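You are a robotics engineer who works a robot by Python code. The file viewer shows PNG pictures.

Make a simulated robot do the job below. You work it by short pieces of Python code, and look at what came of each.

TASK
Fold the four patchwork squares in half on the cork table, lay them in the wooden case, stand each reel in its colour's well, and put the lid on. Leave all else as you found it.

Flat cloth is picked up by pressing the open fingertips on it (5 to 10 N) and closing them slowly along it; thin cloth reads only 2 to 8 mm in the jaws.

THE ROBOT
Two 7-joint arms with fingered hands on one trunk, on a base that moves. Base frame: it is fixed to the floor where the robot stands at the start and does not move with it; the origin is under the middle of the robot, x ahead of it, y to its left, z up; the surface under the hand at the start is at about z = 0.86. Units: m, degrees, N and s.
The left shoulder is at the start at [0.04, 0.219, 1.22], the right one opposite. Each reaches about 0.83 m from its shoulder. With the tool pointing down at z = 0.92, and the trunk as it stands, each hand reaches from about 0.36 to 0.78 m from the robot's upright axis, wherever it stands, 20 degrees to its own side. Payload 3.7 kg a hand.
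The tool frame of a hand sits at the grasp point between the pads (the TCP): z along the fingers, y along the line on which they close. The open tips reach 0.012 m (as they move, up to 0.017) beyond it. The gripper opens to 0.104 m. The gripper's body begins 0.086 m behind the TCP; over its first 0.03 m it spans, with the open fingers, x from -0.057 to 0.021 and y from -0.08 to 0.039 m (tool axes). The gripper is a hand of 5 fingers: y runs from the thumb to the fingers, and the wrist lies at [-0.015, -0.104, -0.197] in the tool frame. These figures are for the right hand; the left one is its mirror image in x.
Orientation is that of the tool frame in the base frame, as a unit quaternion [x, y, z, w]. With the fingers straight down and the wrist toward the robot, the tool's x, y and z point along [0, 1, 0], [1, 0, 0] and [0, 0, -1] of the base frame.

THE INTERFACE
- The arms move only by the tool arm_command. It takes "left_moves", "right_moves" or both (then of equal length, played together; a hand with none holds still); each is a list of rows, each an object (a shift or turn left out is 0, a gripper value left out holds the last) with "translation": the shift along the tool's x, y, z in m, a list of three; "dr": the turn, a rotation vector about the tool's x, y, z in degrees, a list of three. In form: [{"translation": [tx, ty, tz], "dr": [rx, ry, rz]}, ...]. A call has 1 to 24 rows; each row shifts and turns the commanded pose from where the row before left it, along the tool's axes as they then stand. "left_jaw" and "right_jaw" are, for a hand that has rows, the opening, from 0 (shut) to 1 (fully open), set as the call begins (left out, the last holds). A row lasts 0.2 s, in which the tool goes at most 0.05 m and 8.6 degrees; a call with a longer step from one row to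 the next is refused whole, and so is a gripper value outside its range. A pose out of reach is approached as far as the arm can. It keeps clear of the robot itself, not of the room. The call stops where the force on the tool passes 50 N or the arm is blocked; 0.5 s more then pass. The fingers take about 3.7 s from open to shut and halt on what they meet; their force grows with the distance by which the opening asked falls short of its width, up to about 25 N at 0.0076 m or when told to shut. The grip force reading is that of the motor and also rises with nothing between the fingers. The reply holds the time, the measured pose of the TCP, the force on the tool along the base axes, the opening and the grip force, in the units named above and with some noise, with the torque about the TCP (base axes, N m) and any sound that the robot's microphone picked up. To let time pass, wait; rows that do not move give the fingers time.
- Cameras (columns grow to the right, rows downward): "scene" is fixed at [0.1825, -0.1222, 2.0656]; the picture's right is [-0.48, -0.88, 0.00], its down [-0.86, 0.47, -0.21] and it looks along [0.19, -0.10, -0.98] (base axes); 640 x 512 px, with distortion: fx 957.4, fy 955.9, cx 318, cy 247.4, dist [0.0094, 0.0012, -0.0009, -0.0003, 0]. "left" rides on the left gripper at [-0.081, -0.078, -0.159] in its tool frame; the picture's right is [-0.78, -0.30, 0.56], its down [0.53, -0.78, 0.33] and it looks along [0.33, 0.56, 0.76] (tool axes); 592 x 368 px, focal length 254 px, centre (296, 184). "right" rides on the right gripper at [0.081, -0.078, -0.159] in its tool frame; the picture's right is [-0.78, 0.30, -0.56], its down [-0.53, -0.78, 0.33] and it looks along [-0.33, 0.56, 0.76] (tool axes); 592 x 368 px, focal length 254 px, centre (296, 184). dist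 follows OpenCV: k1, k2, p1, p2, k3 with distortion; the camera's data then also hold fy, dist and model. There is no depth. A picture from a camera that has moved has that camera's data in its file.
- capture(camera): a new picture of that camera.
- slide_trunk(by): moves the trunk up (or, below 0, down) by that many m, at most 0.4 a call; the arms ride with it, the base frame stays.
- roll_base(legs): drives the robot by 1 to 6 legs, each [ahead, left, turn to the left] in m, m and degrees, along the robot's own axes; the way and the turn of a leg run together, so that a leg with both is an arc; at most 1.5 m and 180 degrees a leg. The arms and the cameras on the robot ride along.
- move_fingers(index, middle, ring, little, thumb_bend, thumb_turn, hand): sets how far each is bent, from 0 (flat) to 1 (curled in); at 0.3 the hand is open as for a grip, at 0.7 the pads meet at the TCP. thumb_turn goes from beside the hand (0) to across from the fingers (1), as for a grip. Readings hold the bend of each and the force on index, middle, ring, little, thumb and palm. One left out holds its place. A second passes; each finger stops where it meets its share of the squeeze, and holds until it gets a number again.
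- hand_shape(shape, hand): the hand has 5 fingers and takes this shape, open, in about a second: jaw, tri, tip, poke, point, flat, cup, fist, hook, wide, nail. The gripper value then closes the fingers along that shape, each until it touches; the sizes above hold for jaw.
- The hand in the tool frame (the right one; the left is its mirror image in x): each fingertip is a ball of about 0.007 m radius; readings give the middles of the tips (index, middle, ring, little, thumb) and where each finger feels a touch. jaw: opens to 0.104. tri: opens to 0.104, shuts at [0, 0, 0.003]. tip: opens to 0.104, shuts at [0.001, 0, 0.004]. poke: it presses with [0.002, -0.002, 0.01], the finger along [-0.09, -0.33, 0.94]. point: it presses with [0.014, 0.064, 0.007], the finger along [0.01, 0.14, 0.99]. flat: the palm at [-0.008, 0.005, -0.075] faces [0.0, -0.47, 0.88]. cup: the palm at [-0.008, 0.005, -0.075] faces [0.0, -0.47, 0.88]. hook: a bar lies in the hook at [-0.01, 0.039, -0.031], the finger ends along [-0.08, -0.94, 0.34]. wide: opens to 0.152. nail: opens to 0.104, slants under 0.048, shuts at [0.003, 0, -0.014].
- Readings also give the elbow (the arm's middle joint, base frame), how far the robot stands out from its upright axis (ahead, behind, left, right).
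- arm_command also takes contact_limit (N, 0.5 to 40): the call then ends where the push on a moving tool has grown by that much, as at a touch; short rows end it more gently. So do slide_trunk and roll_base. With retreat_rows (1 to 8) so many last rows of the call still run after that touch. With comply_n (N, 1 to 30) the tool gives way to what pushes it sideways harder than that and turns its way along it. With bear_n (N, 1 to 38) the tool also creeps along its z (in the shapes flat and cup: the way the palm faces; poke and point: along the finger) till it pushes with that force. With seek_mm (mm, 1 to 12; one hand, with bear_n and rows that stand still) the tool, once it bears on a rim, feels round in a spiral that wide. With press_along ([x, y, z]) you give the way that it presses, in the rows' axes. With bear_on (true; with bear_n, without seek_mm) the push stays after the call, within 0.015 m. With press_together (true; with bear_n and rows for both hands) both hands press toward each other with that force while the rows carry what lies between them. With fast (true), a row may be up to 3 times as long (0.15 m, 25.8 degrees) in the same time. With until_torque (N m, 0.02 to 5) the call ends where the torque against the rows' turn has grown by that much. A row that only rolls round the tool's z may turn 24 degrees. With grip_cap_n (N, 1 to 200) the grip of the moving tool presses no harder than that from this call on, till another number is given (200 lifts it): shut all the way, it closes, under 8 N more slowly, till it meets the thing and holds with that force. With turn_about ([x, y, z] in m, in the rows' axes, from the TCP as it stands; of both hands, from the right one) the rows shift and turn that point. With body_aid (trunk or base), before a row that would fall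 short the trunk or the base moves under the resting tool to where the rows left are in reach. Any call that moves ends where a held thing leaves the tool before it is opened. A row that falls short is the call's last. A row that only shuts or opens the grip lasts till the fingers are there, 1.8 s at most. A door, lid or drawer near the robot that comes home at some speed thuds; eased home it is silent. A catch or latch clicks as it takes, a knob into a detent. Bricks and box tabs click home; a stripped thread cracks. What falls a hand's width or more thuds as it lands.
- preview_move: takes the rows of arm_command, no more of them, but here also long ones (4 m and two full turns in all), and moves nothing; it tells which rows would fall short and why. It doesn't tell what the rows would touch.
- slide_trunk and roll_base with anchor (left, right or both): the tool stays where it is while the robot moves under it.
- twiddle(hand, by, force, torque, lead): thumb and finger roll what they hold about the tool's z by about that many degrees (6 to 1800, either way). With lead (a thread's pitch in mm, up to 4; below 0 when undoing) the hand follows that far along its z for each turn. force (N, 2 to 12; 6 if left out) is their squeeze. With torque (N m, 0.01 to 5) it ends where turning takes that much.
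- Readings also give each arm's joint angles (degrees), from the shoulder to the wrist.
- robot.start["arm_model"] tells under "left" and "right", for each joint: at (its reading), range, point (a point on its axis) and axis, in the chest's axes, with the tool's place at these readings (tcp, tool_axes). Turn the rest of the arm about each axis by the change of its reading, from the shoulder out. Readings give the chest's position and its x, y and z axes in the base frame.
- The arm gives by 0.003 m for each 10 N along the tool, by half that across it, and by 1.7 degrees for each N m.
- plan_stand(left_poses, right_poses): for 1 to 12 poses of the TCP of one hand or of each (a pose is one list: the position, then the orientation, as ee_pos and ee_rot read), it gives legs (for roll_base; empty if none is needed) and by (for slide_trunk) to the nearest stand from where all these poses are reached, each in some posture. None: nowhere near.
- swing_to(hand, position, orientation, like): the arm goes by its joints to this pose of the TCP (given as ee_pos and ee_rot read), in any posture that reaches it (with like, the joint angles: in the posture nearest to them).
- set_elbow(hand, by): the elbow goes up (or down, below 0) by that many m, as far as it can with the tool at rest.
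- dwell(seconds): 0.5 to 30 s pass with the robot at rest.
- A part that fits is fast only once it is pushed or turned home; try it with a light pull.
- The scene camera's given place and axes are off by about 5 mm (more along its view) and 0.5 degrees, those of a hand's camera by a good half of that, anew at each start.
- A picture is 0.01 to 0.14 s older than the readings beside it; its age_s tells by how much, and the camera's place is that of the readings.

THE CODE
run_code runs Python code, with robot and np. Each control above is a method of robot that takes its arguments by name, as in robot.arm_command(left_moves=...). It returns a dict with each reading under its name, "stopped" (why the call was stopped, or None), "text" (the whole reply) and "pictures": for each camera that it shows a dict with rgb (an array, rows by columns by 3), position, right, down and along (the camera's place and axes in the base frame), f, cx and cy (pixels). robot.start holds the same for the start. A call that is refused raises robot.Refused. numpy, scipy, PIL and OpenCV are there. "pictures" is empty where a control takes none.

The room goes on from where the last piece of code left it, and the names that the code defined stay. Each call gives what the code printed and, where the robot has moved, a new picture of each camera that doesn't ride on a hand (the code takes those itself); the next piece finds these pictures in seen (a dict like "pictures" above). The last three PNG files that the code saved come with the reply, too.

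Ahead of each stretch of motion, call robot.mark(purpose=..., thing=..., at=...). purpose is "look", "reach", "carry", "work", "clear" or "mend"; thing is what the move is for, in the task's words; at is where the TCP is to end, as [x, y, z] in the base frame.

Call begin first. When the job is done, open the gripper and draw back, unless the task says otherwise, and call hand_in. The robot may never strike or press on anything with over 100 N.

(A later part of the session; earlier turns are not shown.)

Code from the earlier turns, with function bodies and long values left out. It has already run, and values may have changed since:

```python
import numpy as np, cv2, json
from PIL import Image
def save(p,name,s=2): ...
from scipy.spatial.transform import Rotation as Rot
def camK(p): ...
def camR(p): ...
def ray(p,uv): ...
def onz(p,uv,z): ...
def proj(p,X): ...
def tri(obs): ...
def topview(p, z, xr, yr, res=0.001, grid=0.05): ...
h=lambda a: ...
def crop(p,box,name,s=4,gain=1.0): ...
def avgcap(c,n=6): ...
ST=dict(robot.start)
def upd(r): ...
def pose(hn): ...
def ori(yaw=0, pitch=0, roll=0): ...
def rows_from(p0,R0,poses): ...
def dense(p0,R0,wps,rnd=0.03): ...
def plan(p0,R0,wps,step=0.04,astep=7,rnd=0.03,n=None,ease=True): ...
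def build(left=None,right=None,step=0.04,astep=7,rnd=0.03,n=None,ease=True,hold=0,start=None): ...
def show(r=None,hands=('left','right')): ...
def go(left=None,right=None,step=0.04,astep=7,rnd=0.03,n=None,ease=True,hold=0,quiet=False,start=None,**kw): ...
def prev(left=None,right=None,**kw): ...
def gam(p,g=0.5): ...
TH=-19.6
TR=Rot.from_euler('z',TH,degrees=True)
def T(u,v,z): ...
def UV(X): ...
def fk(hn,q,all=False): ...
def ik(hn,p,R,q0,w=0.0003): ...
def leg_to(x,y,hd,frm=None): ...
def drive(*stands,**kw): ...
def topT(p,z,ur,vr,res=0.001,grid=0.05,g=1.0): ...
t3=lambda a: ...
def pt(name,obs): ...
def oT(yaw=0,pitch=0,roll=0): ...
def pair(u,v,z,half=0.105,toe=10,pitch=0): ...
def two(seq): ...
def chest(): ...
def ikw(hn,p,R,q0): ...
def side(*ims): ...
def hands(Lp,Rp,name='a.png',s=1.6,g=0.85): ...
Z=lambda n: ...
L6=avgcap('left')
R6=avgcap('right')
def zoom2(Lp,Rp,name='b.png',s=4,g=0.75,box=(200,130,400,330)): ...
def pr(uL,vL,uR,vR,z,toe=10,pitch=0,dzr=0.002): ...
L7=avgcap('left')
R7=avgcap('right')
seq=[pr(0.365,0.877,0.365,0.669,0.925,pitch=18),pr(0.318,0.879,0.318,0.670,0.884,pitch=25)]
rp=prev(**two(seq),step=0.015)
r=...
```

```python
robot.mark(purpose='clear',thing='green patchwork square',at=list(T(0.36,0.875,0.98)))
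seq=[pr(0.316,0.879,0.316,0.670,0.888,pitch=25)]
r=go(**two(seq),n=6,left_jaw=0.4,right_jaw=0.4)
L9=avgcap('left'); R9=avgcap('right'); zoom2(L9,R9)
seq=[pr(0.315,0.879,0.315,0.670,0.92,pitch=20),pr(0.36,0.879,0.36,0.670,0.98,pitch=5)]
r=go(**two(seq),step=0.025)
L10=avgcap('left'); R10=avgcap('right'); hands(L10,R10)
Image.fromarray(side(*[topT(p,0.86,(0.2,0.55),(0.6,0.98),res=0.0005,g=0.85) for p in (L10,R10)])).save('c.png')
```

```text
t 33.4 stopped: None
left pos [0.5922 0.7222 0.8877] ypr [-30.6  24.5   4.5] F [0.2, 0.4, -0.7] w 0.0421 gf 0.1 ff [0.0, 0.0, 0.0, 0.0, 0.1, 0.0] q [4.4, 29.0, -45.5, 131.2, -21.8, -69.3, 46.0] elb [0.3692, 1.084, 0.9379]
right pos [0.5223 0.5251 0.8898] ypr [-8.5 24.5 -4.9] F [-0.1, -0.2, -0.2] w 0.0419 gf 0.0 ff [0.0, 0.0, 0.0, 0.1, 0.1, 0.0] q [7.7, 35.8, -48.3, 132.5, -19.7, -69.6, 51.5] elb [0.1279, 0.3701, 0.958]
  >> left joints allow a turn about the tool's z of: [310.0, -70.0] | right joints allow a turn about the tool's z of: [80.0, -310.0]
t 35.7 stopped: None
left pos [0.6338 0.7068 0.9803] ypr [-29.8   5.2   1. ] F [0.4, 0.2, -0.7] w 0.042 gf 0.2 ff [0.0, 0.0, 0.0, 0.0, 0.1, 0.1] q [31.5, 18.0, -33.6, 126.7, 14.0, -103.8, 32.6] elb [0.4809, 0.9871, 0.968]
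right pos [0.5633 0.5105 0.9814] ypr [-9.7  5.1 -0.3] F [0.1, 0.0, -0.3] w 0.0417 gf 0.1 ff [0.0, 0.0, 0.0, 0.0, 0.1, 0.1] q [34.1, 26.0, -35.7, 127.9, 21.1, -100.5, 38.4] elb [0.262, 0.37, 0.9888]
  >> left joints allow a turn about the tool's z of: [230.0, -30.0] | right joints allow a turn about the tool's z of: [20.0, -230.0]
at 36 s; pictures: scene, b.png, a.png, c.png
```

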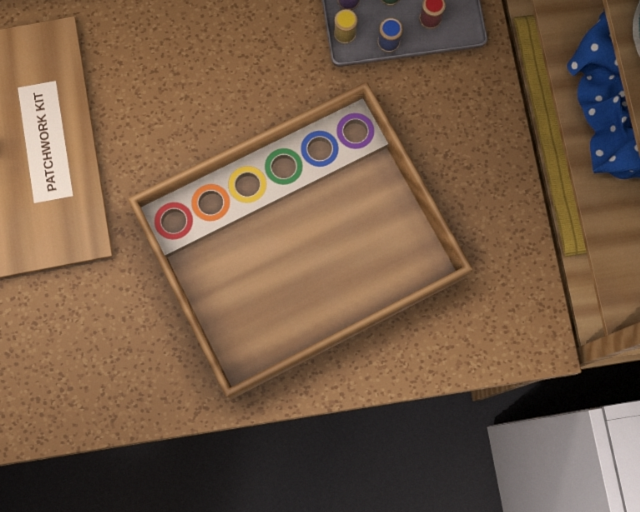

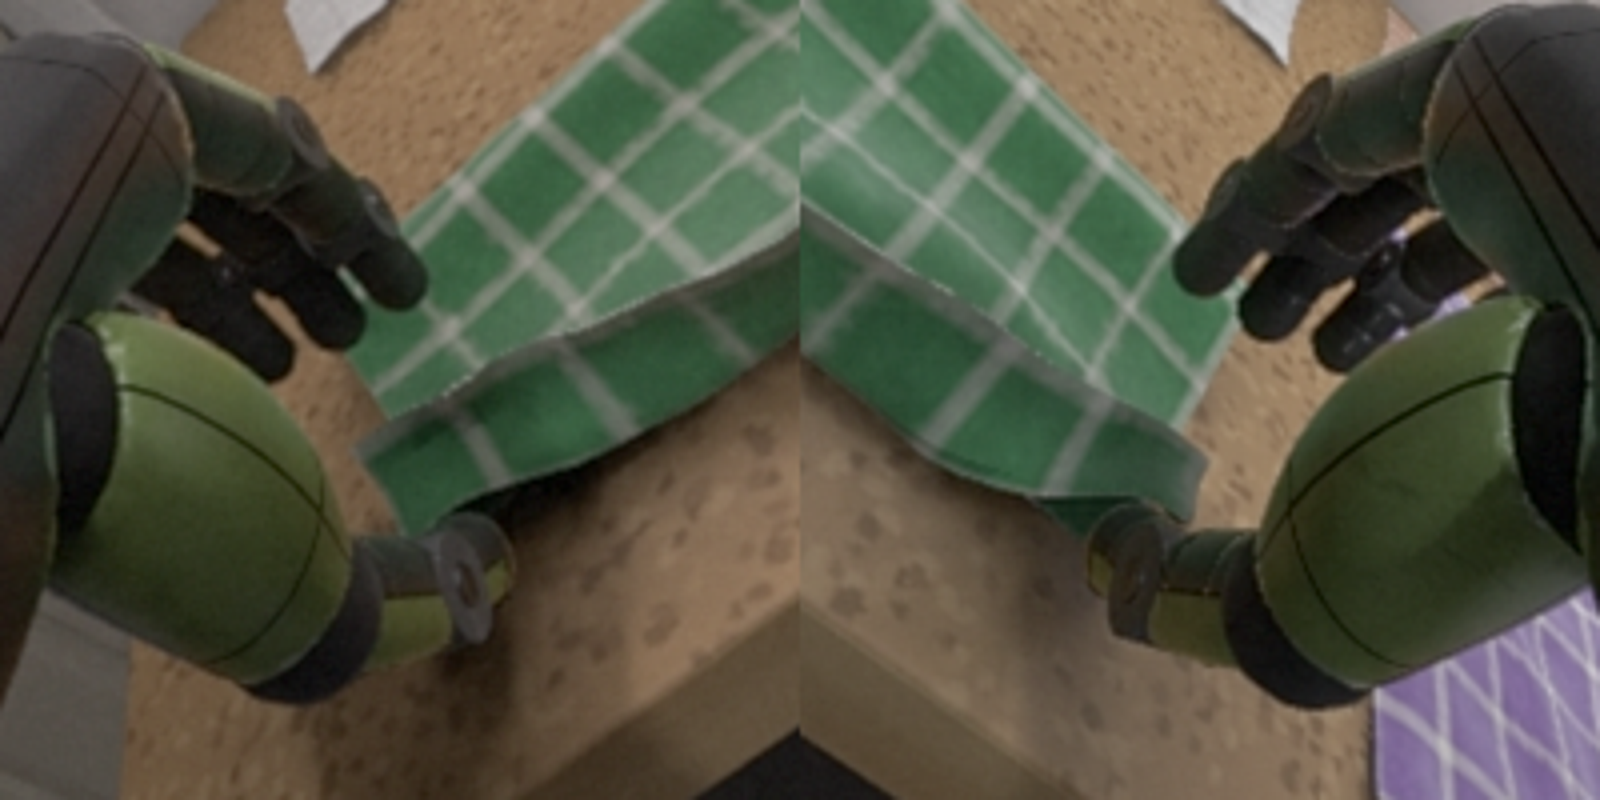

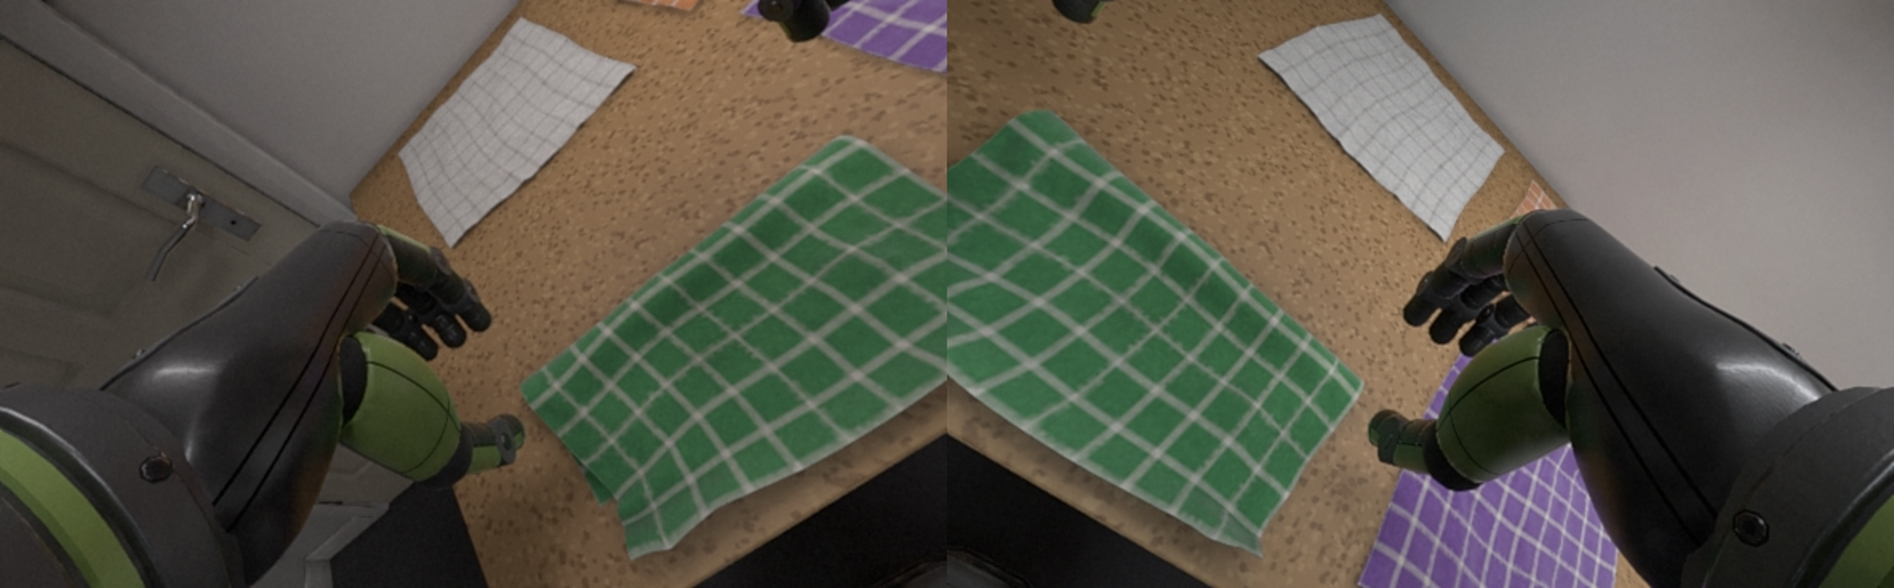

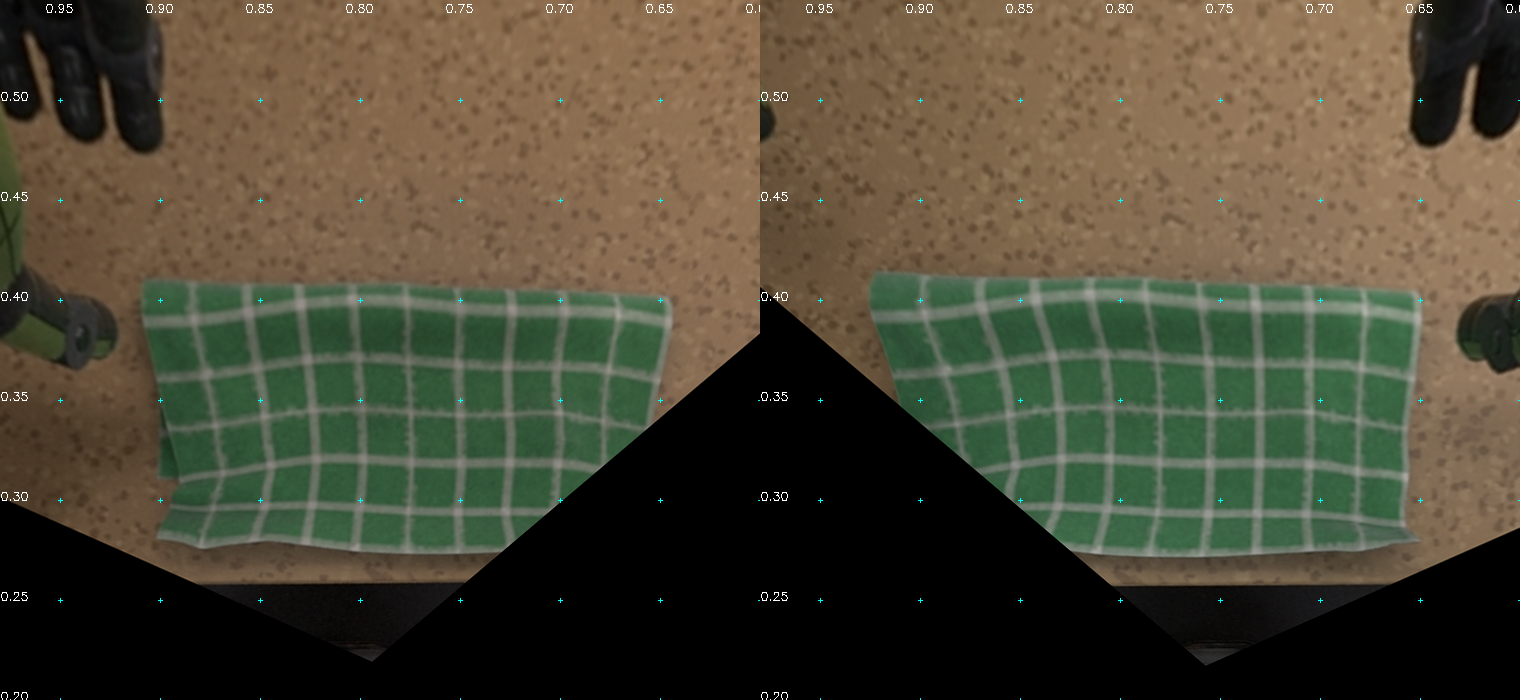

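```python
b=T(-0.04,0.805,0)
robot.mark(purpose='reach',thing='white patchwork square',at=list(T(0.623,0.877,0.87)))
r=drive((b[0],b[1],TH))
r=go(**two([pr(0.61,0.877,0.61,0.674,0.93)]),step=0.04,left_jaw=0.4,right_jaw=0.4)
La=avgcap('left'); Ra=avgcap('right'); hands(La,Ra)
Image.fromarray(side(*[topT(p,0.859,(0.52,0.92),(0.6,0.98),res=0.0005,g=0.85) for p in (La,Ra)])).save('c.png')
```

```text
legs [[0.053 0.022 0.2  ]] base [0.2343, 0.774, -19.6] uv [-0.0389  0.8077  0.    ]
t 37.3 stopped: None
left pos [0.6933 0.7111 0.9799] ypr [-29.6   5.2   1. ] F [-0.1, -0.1, -0.1] w 0.042 gf 0.1 ff [0.0, 0.0, 0.0, 0.0, 0.1, 0.0] q [31.5, 18.0, -33.5, 126.8, 14.0, -103.8, 32.6] elb [0.5381, 0.99, 0.968]
right pos [0.623  0.5141 0.9812] ypr [-9.6  4.9 -0.6] F [-0.3, 0.1, -0.4] w 0.0417 gf 0.0 ff [0.0, 0.0, 0.0, 0.0, 0.1, 0.1] q [34.3, 26.0, -35.8, 127.9, 21.1, -100.9, 38.3] elb [0.323, 0.3721, 0.9889]
t 39.2 stopped: None
left pos [0.8678 0.621  0.9309] ypr [-29.7  -0.1   0.1] F [0.1, 0.3, -0.5] w 0.042 gf 0.0 ff [0.1, 0.1, 0.0, 0.0, 0.0, 0.1] q [54.6, 8.7, -40.2, 69.3, 23.7, -75.1, 24.3] elb [0.6079, 0.91, 1.0491]
right pos [0.8002 0.4308 0.933 ] ypr [-9.4 -0.1 -0.1] F [0.2, 0.1, -0.3] w 0.0417 gf 0.1 ff [0.1, 0.0, 0.1, 0.1, 0.0, 0.1] q [52.3, 15.4, -35.6, 73.3, 27.3, -75.6, 18.7] elb [0.4142, 0.3993, 1.0431]
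  >> left joints allow a turn about the tool's z of: [60.0, -70.0] | right joints allow a turn about the tool's z of: [90.0, -70.0]
at 39 s; pictures: scene, a.png, c.png
```

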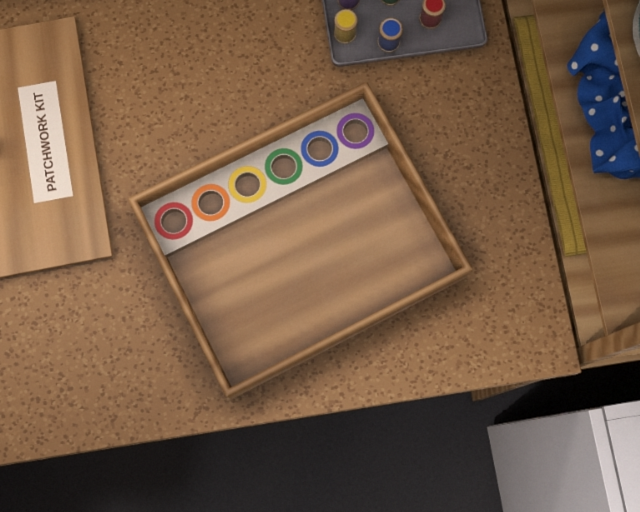

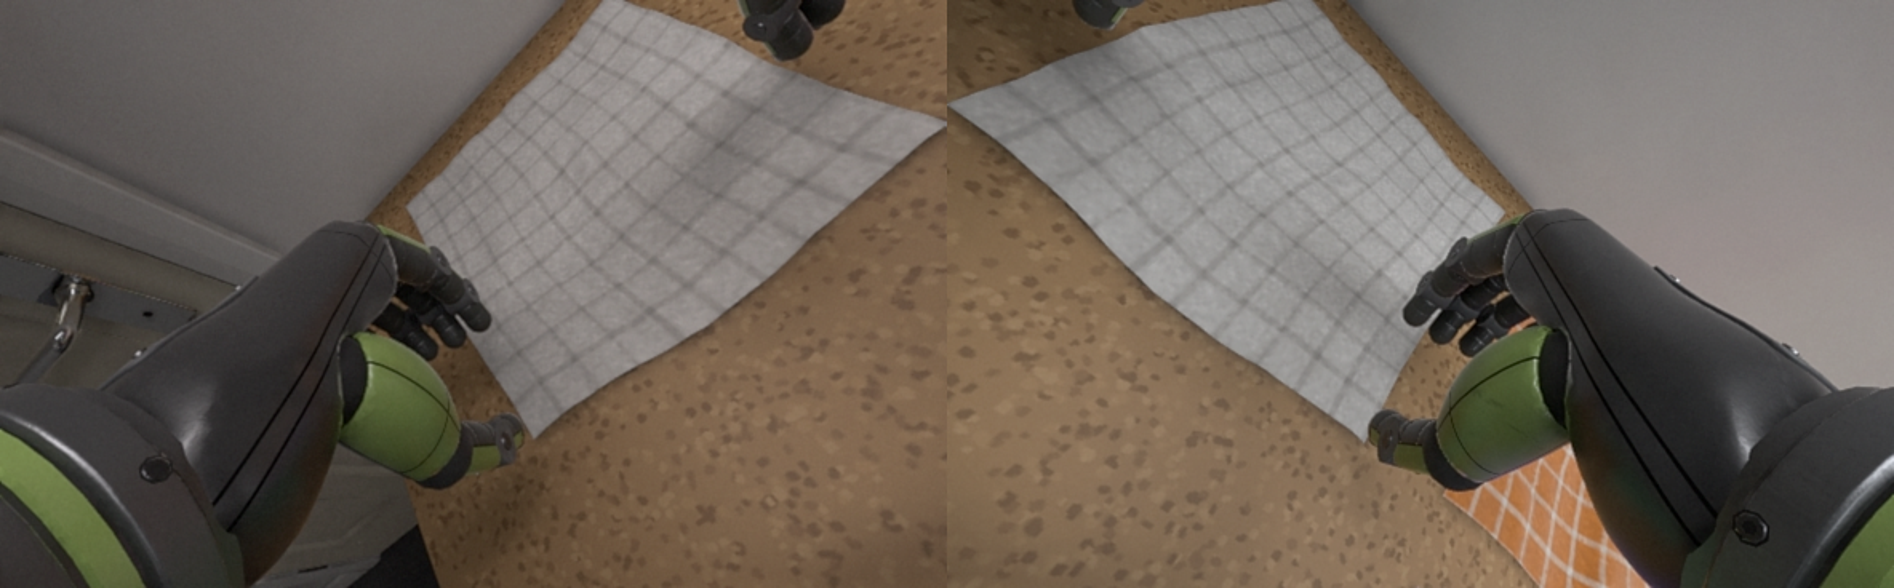

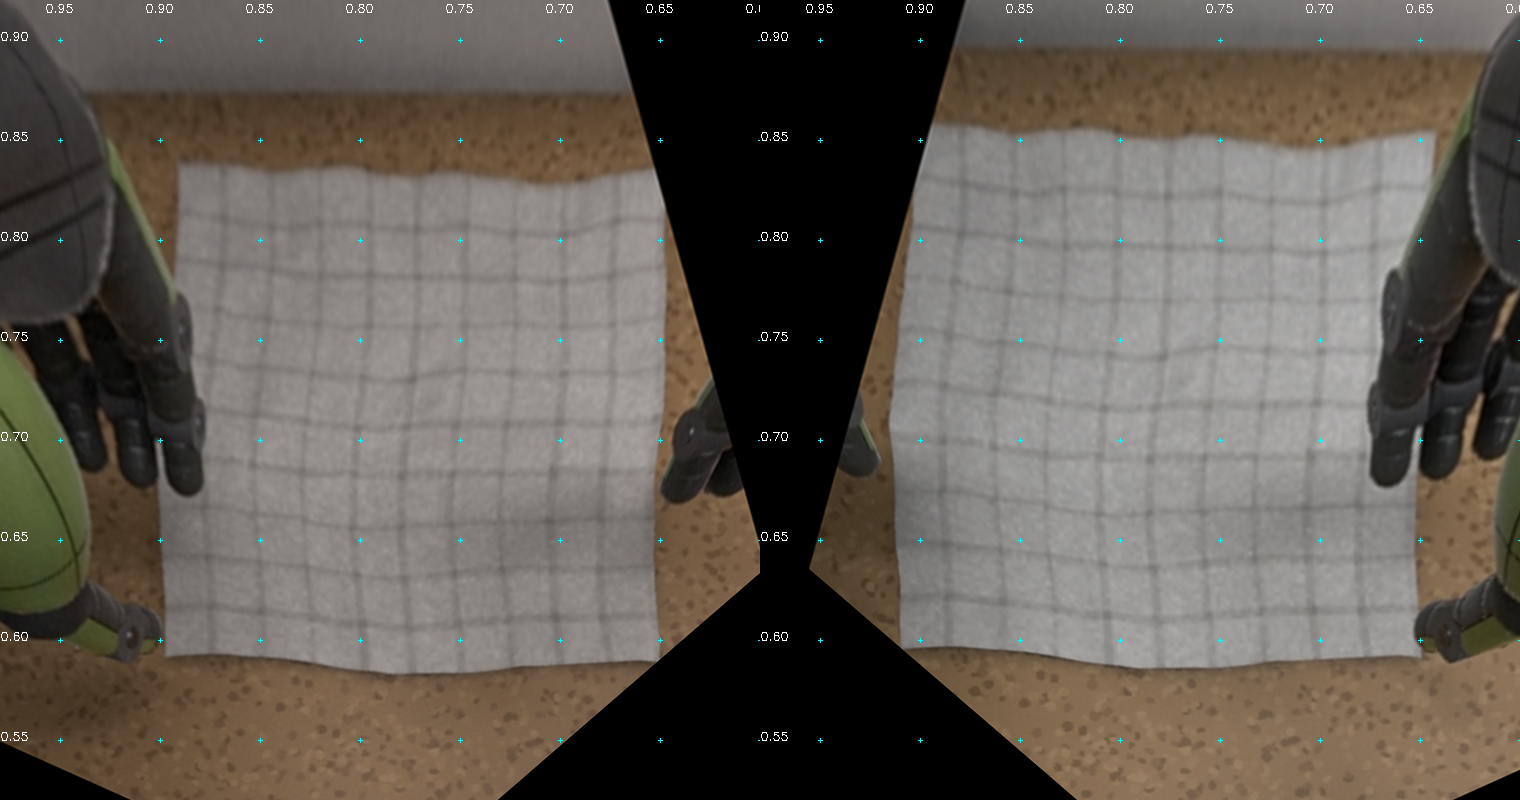

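```python
def pinch(P,zs=(0.879,0.881),force=7,nb=7,nc=9):
    wl=[(np.r_[P[0][0][:2],zs[0]+0.02],P[0][1]),(np.r_[P[0][0][:2],zs[0]],P[0][1])]
    wr=[(np.r_[P[1][0][:2],zs[1]+0.02],P[1][1]),(np.r_[P[1][0][:2],zs[1]],P[1][1])]
    go(left=wl,right=wr,step=0.025,quiet=True)
    r=upd(robot.arm_command(left_moves=Z(nb),right_moves=Z(nb),bear_n=force)); show(r)
def shut(force=7,nc=9):
    r=upd(robot.arm_command(left_moves=Z(nc),right_moves=Z(nc),bear_n=force,left_jaw=0,right_jaw=0)); show(r)
def look(ur,vr,z=0.86,res=0.0005,zoom=False):
    Lp=avgcap('left'); Rp=avgcap('right'); PICS.append((Lp,Rp,dict(ST))); hands(Lp,Rp)
    if zoom: zoom2(Lp,Rp)
    Image.fromarray(side(*[topT(p,z,ur,vr,res=res,g=0.85) for p in (Lp,Rp)])).save('c.png')
    return Lp,Rp
PICS=[]
pinch(pr(0.624,0.875,0.624,0.672,0.87),zs=(0.877,0.879),nb=6)
robot.mark(purpose='work',thing='white patchwork square',at=list(T(0.51,0.945,0.955)))
shut()
seq=[pr(0.612,0.882,0.612,0.679,0.895),pr(0.565,0.935,0.565,0.732,0.925),pr(0.505,0.944,0.505,0.741,0.95)]
r=go(**two(seq),step=0.018)
look((0.42,0.82),(0.64,1.02),zoom=True);
```

```text
t 42.8 stopped: None
left pos [0.8819 0.615  0.868 ] ypr [-29.7  -0.    0. ] F [-0.4, 0.6, 8.0] w 0.0426 gf 0.1 ff [0.0, 0.0, 0.0, 0.1, 1.8, 0.1] q [53.1, 5.5, -41.1, 56.6, 22.0, -63.3, 21.8] elb [0.5981, 0.895, 1.0412]
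right pos [0.8135 0.4239 0.873 ] ypr [-9.5  0.1 -0.1] F [-0.3, 0.2, 8.0] w 0.0415 gf 0.1 ff [0.1, 0.0, 0.0, 0.0, 1.7, 0.0] q [50.4, 12.8, -36.4, 62.1, 25.8, -64.6, 15.8] elb [0.4162, 0.4129, 1.033]
  >> left joints allow a turn about the tool's z of: [50.0, -60.0] | right joints allow a turn about the tool's z of: [70.0, -50.0]
t 46.8 stopped: None
left pos [0.8815 0.6147 0.8673] ypr [-29.4   0.1  -0.1] F [-2.6, 1.8, 8.4] w 0.0 gf 24.5 ff [0.1, 0.0, 0.1, 0.0, 1.5, 0.0] q [53.0, 5.4, -41.1, 56.4, 21.6, -63.2, 22.2] elb [0.5979, 0.8941, 1.0409]
right pos [0.8134 0.4248 0.8723] ypr [-9.4  0.3  0. ] F [-1.2, 1.5, 6.6] w 0.0 gf 25.3 ff [0.1, 0.0, 0.1, 0.1, 0.4, 0.0] q [50.3, 12.8, -36.4, 62.2, 25.8, -64.3, 15.8] elb [0.415, 0.414, 1.0329]
  >> left joints allow a turn about the tool's z of: [50.0, -60.0] | right joints allow a turn about the tool's z of: [70.0, -50.0]
t 49.5 stopped: None
left pos [0.7927 0.7207 0.9451] ypr [-29.8  -0.    0. ] F [0.2, -0.2, -0.3] w 0.0 gf 25.1 ff [0.1, 0.1, 0.0, 0.0, 0.0, 0.1] q [40.6, 24.3, -34.5, 103.3, 27.1, -88.4, 28.4] elb [0.5772, 1.0109, 1.007]
right pos [0.725  0.5284 0.9474] ypr [-9.7 -0.3 -0. ] F [0.3, 0.3, -0.4] w 0.0 gf 24.8 ff [0.1, 0.1, 0.0, 0.0, 0.1, 0.1] q [42.9, 13.7, -38.4, 99.5, 19.3, -92.1, 32.1] elb [0.3881, 0.4191, 1.002]
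  >> left joints allow a turn about the tool's z of: [140.0, -50.0] | right joints allow a turn about the tool's z of: [50.0, -130.0]
at 50 s; pictures: scene, a.png, b.png, c.png
```

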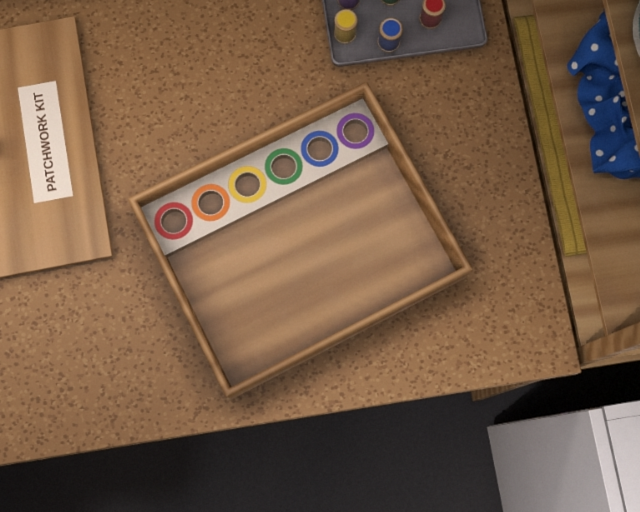

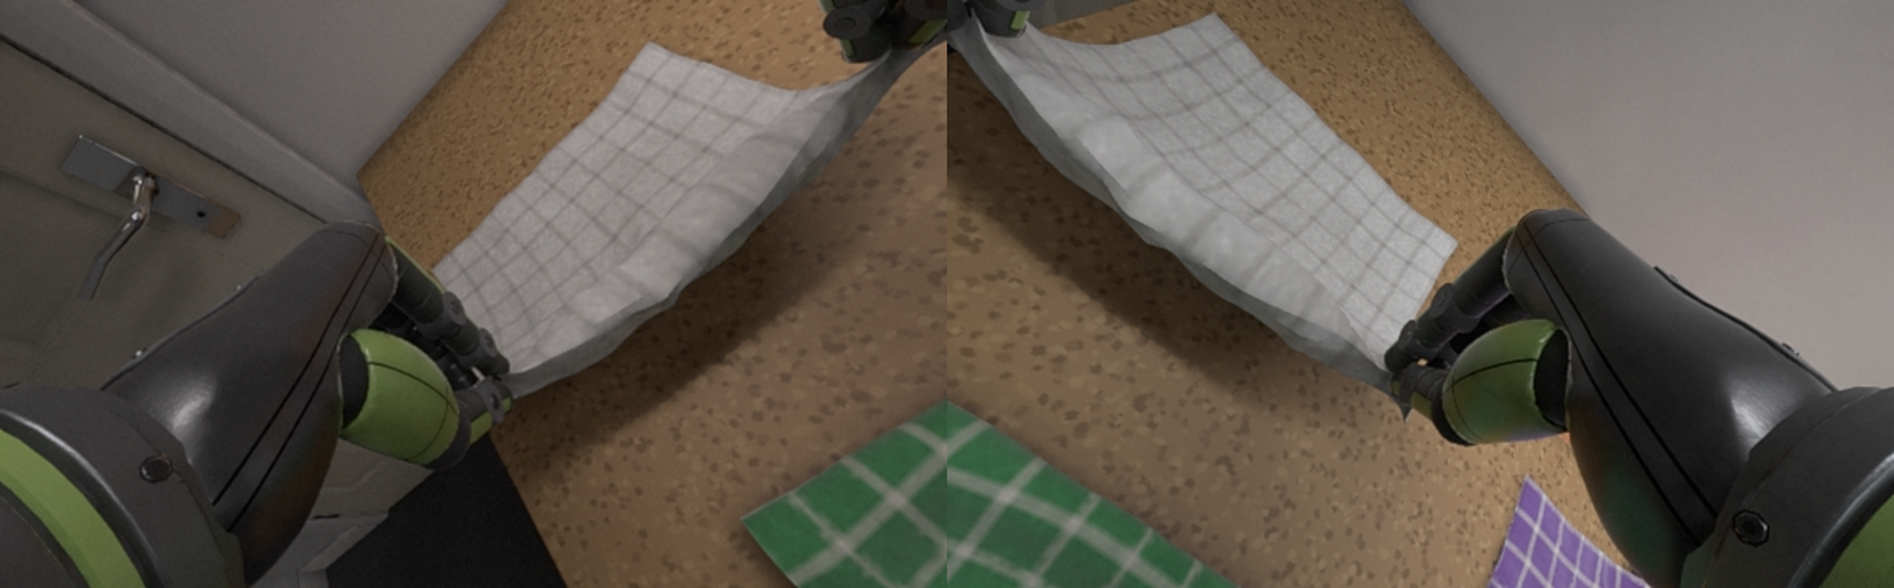

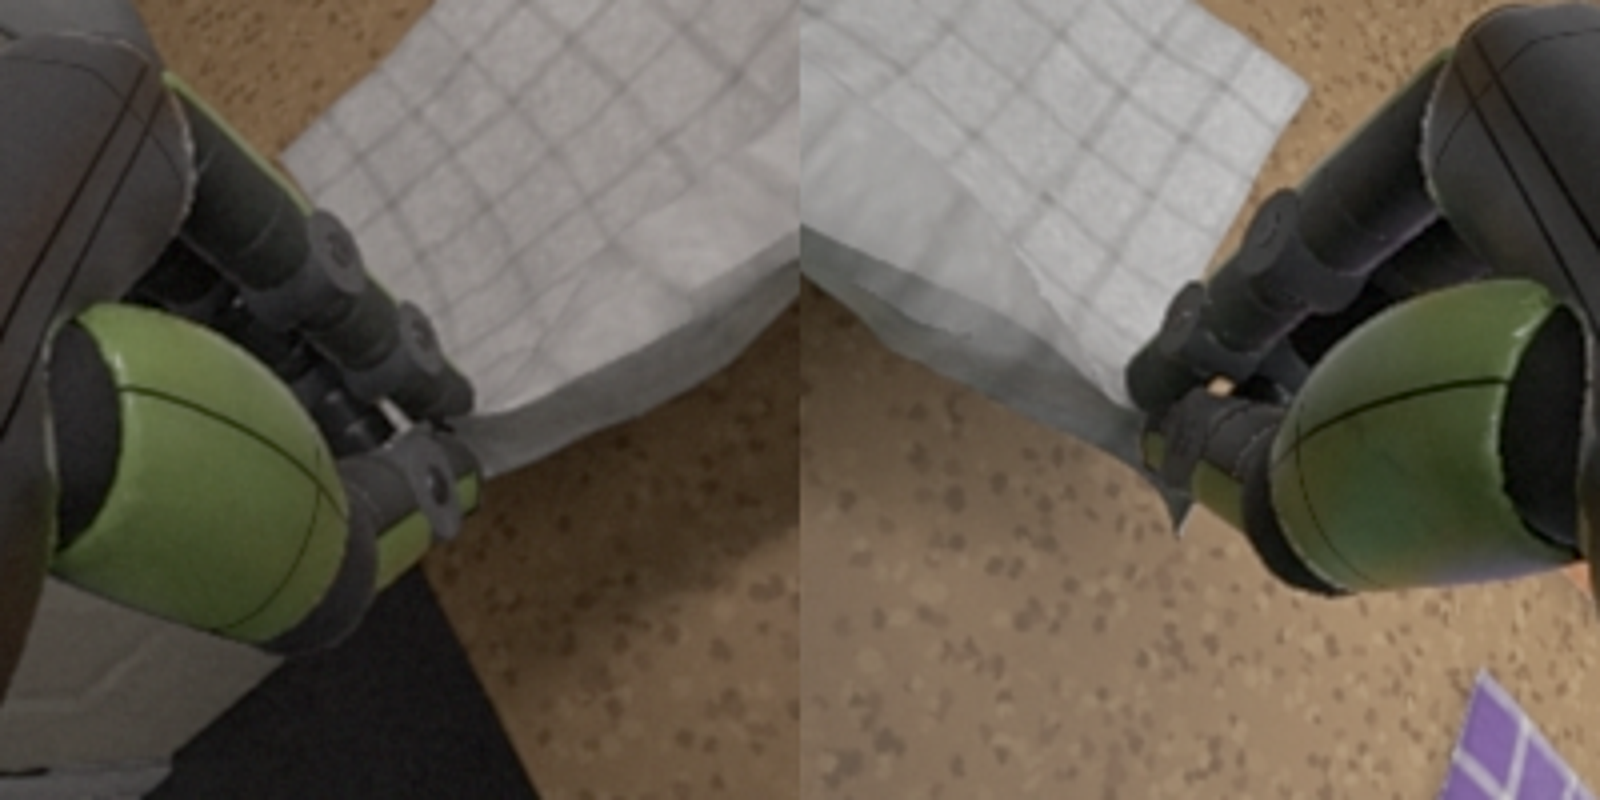

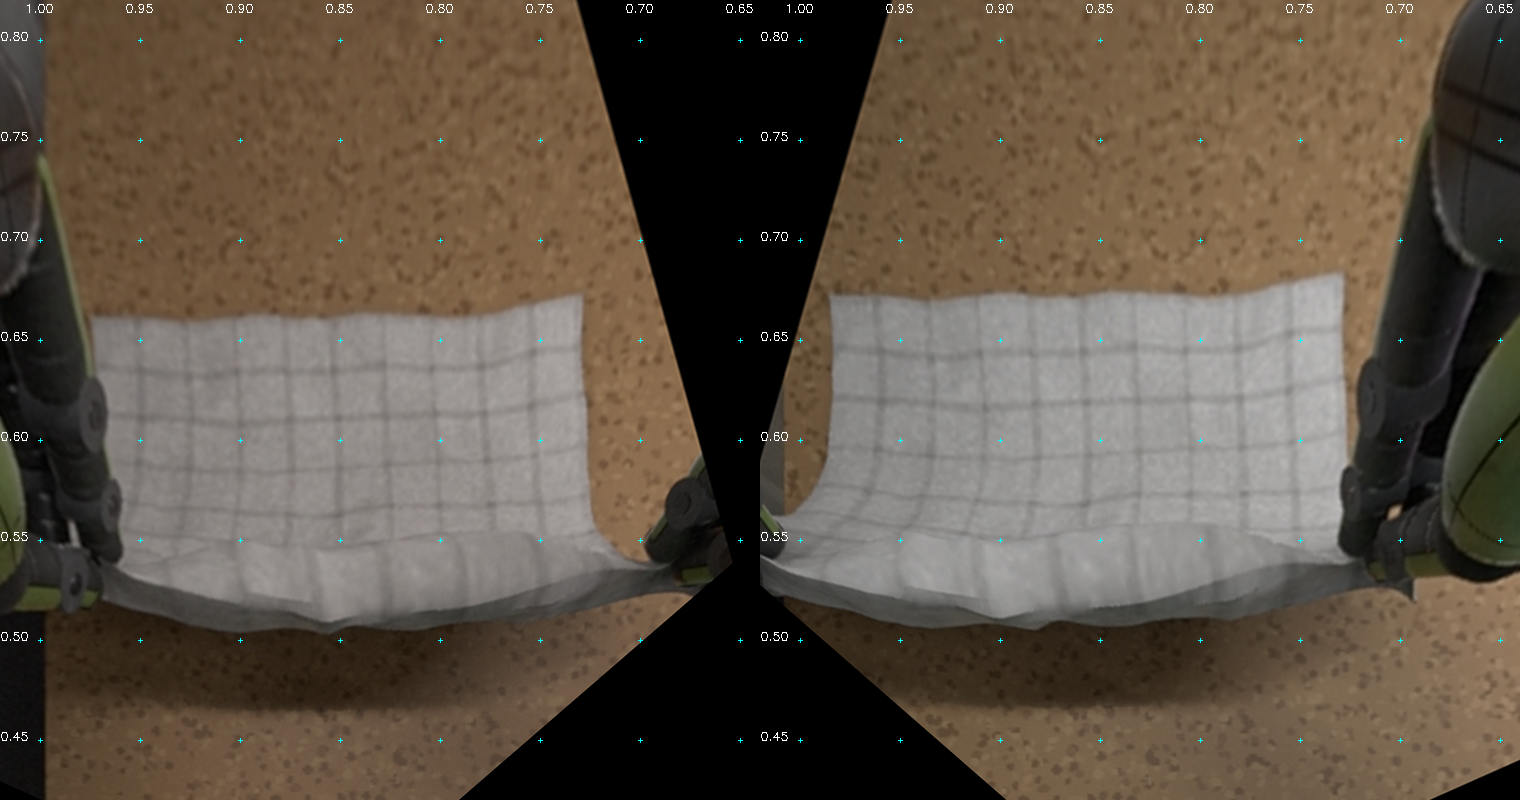

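```python
robot.mark(purpose='work',thing='white patchwork square',at=list(T(0.627,0.953,0.882)))
seq=[pr(0.57,0.95,0.575,0.747,0.935,pitch=-3),pr(0.627,0.953,0.636,0.751,0.882,pitch=-6)]
rp=prev(**two(seq+[pr(0.655,0.953,0.664,0.751,0.90,pitch=-3)]),step=0.015)
r=go(**two(seq),step=0.016)
look((0.45,0.75),(0.66,1.04),zoom=True);
```

```text
13 rows: every row is in reach
left fingertips at the last pose, as now bent (base frame): [[0.934, 0.673, 0.897], [0.941, 0.69, 0.897], [0.949, 0.702, 0.899], [0.96, 0.715, 0.912], [0.924, 0.685, 0.899]]
right fingertips at the last pose, as now bent (base frame): [[0.879, 0.49, 0.898], [0.874, 0.472, 0.899], [0.872, 0.456, 0.902], [0.872, 0.441, 0.914], [0.871, 0.484, 0.901]]
t 52.4 stopped: None
left pos [0.911  0.6878 0.8824] ypr [-29.6  -5.8  -1.1] F [0.3, -0.3, -0.1] w 0.0 gf 25.0 ff [0.1, 0.1, 0.0, 0.0, 0.0, 0.0] q [55.4, 11.8, -35.7, 55.4, 30.5, -69.3, 12.0] elb [0.614, 0.9269, 1.0549]
right pos [0.8511 0.4936 0.884 ] ypr [-9.6 -5.8  1. ] F [0.2, 0.0, -0.1] w 0.0 gf 25.3 ff [0.0, 0.0, 0.0, 0.1, 0.1, 0.0] q [59.7, 0.0, -37.2, 44.8, 23.8, -66.7, 17.1] elb [0.469, 0.47, 1.0731]
  >> left joints allow a turn about the tool's z of: [40.0, -60.0] | right joints allow a turn about the tool's z of: [40.0, -30.0]
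at 52 s; pictures: scene, a.png, b.png, c.png
```

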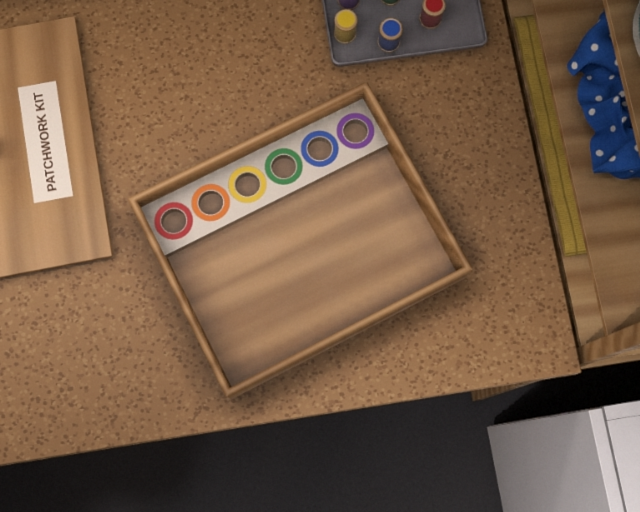

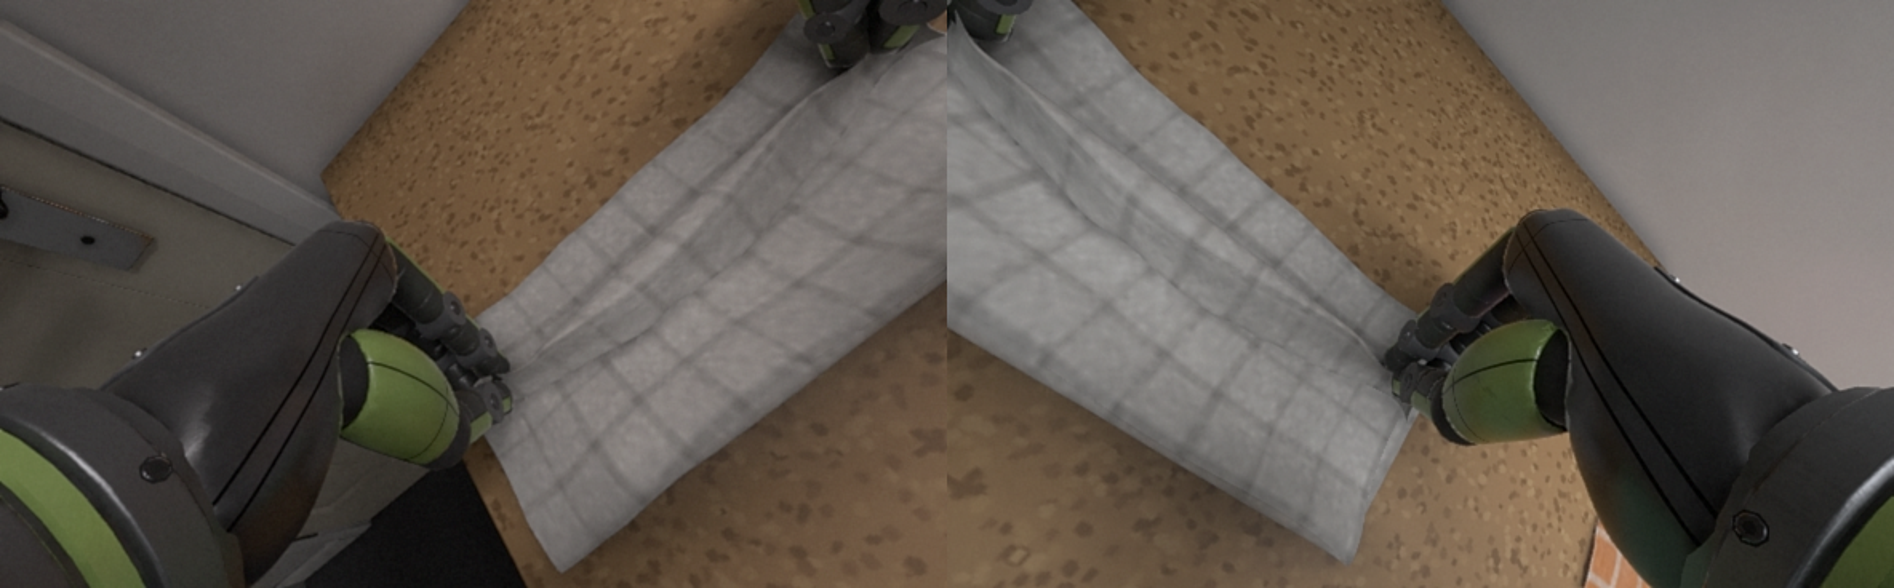

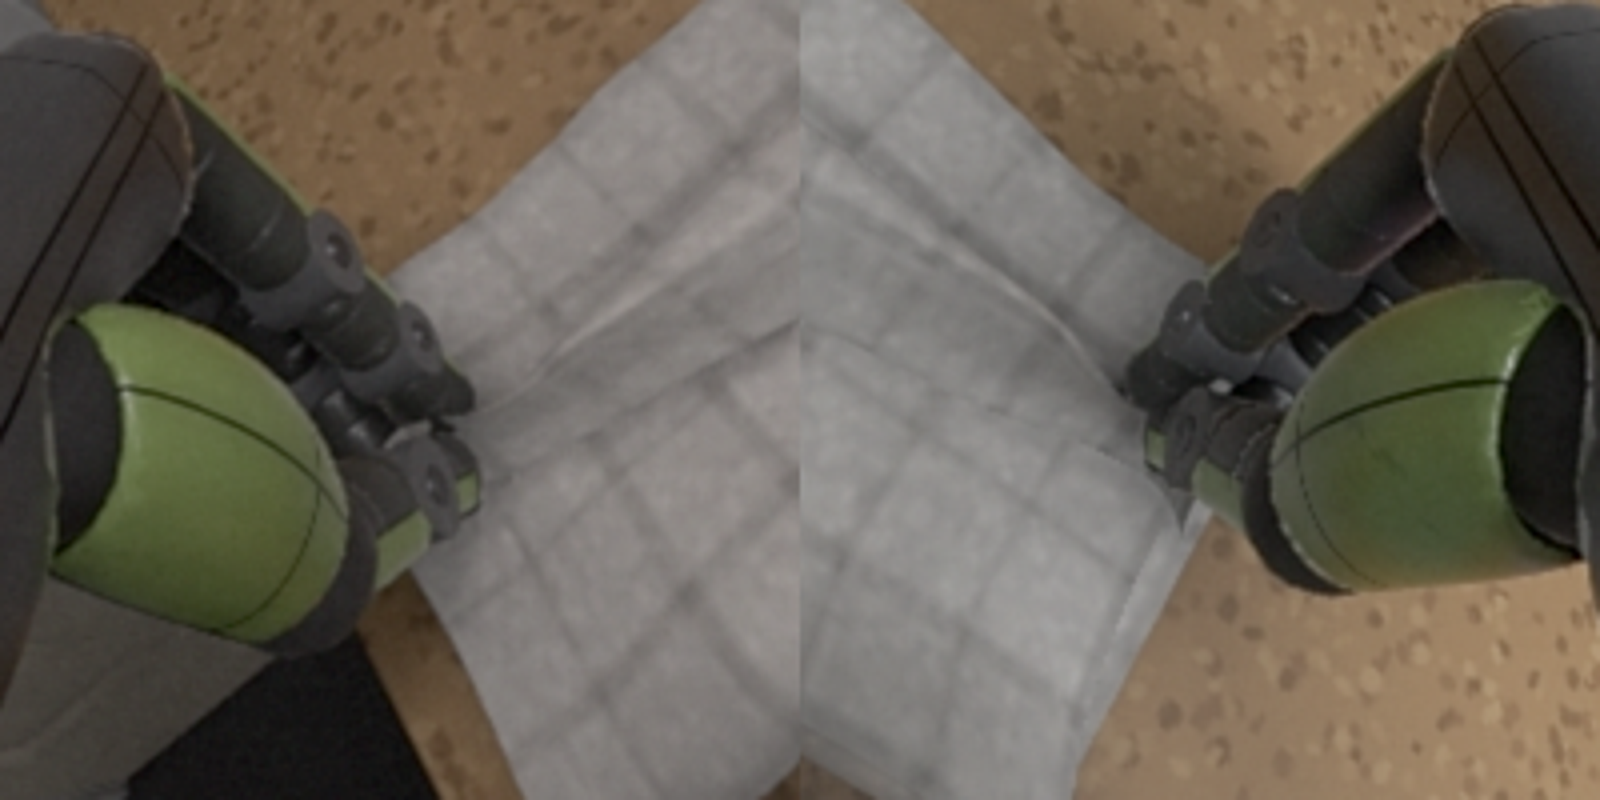

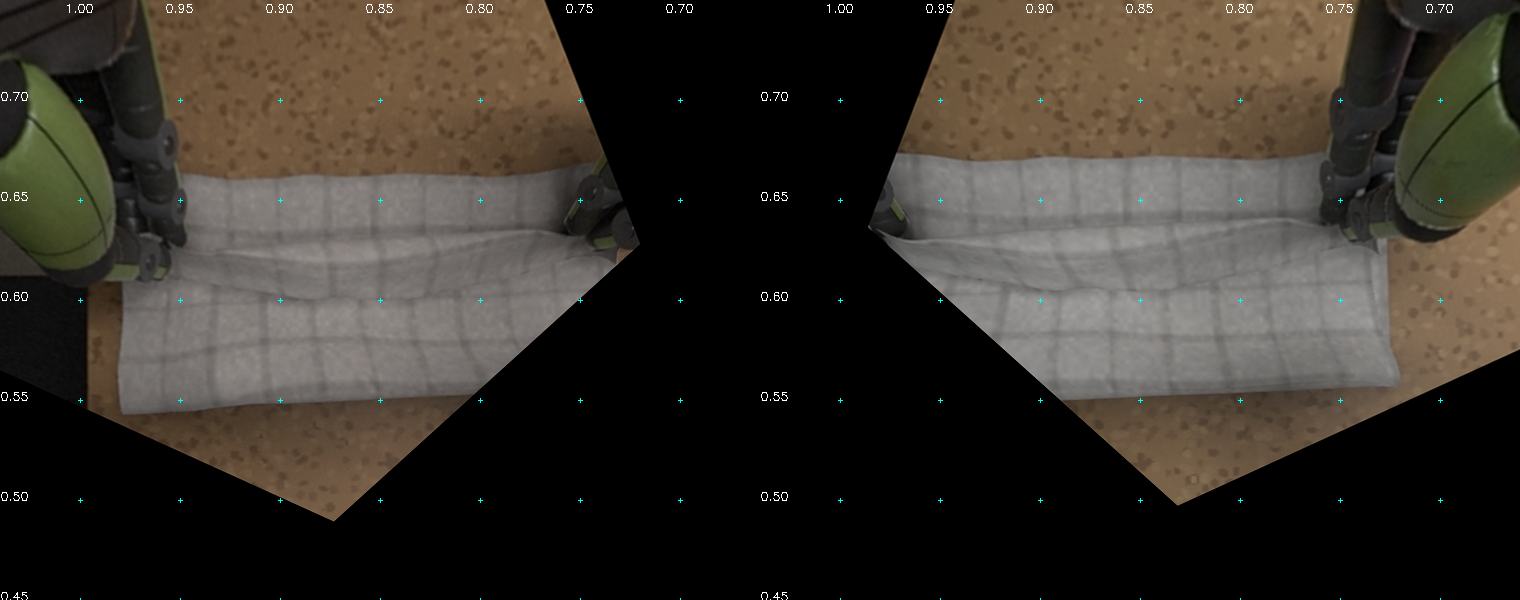

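```python
robot.mark(purpose='clear',thing='white patchwork square',at=list(T(0.60,0.94,0.98)))
def openup(P,n=5,jaw=0.4,**kw):
    return go(**two([P]),n=n,left_jaw=jaw,right_jaw=jaw,**kw)
openup(pr(0.630,0.953,0.639,0.751,0.883,pitch=-6))
Lp=avgcap('left'); Rp=avgcap('right'); zoom2(Lp,Rp)
seq=[pr(0.655,0.953,0.664,0.751,0.895,pitch=-3),pr(0.65,0.953,0.655,0.751,0.93,pitch=0),pr(0.60,0.935,0.60,0.73,0.975,pitch=0)]
r=go(**two(seq),step=0.025)
look((0.45,0.75),(0.66,1.04));
```

```text
t 55.3 stopped: None
left pos [0.9132 0.6866 0.8824] ypr [-29.6  -5.8  -1.1] F [0.0, 0.0, -0.3] w 0.0411 gf 0.0 ff [0.0, 0.0, 0.0, 0.0, 0.0, 0.0] q [55.9, 11.4, -35.7, 54.3, 30.5, -68.9, 11.7] elb [0.615, 0.925, 1.057]
right pos [0.8543 0.4924 0.8848] ypr [-9.6 -6.2  1.2] F [0.1, 0.1, -0.3] w 0.0419 gf 0.1 ff [0.0, 0.0, 0.1, 0.0, 0.0, 0.0] q [60.9, -0.8, -36.9, 42.0, 24.3, -66.1, 16.2] elb [0.4729, 0.4731, 1.0799]
  >> left joints allow a turn about the tool's z of: [40.0, -60.0] | right joints allow a turn about the tool's z of: [40.0, -30.0]
t 57.6 stopped: None
left pos [0.8788 0.6798 0.9753] ypr [-29.5  -0.2   0.3] F [0.3, 0.1, -0.4] w 0.0411 gf 0.1 ff [0.0, 0.1, 0.0, 0.0, 0.0, 0.0] q [55.4, 16.2, -36.1, 77.8, 28.9, -82.0, 20.9] elb [0.6181, 0.951, 1.0591]
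right pos [0.8087 0.4868 0.9773] ypr [-9.5  0.3  0. ] F [0.2, 0.1, -0.3] w 0.0419 gf 0.0 ff [0.0, 0.0, 0.1, 0.0, 0.0, 0.0] q [55.8, 9.6, -36.6, 76.2, 23.7, -83.1, 23.7] elb [0.439, 0.424, 1.0559]
  >> left joints allow a turn about the tool's z of: [70.0, -90.0] | right joints allow a turn about the tool's z of: [80.0, -80.0]
at 58 s; pictures: scene, b.png, a.png, c.png
```

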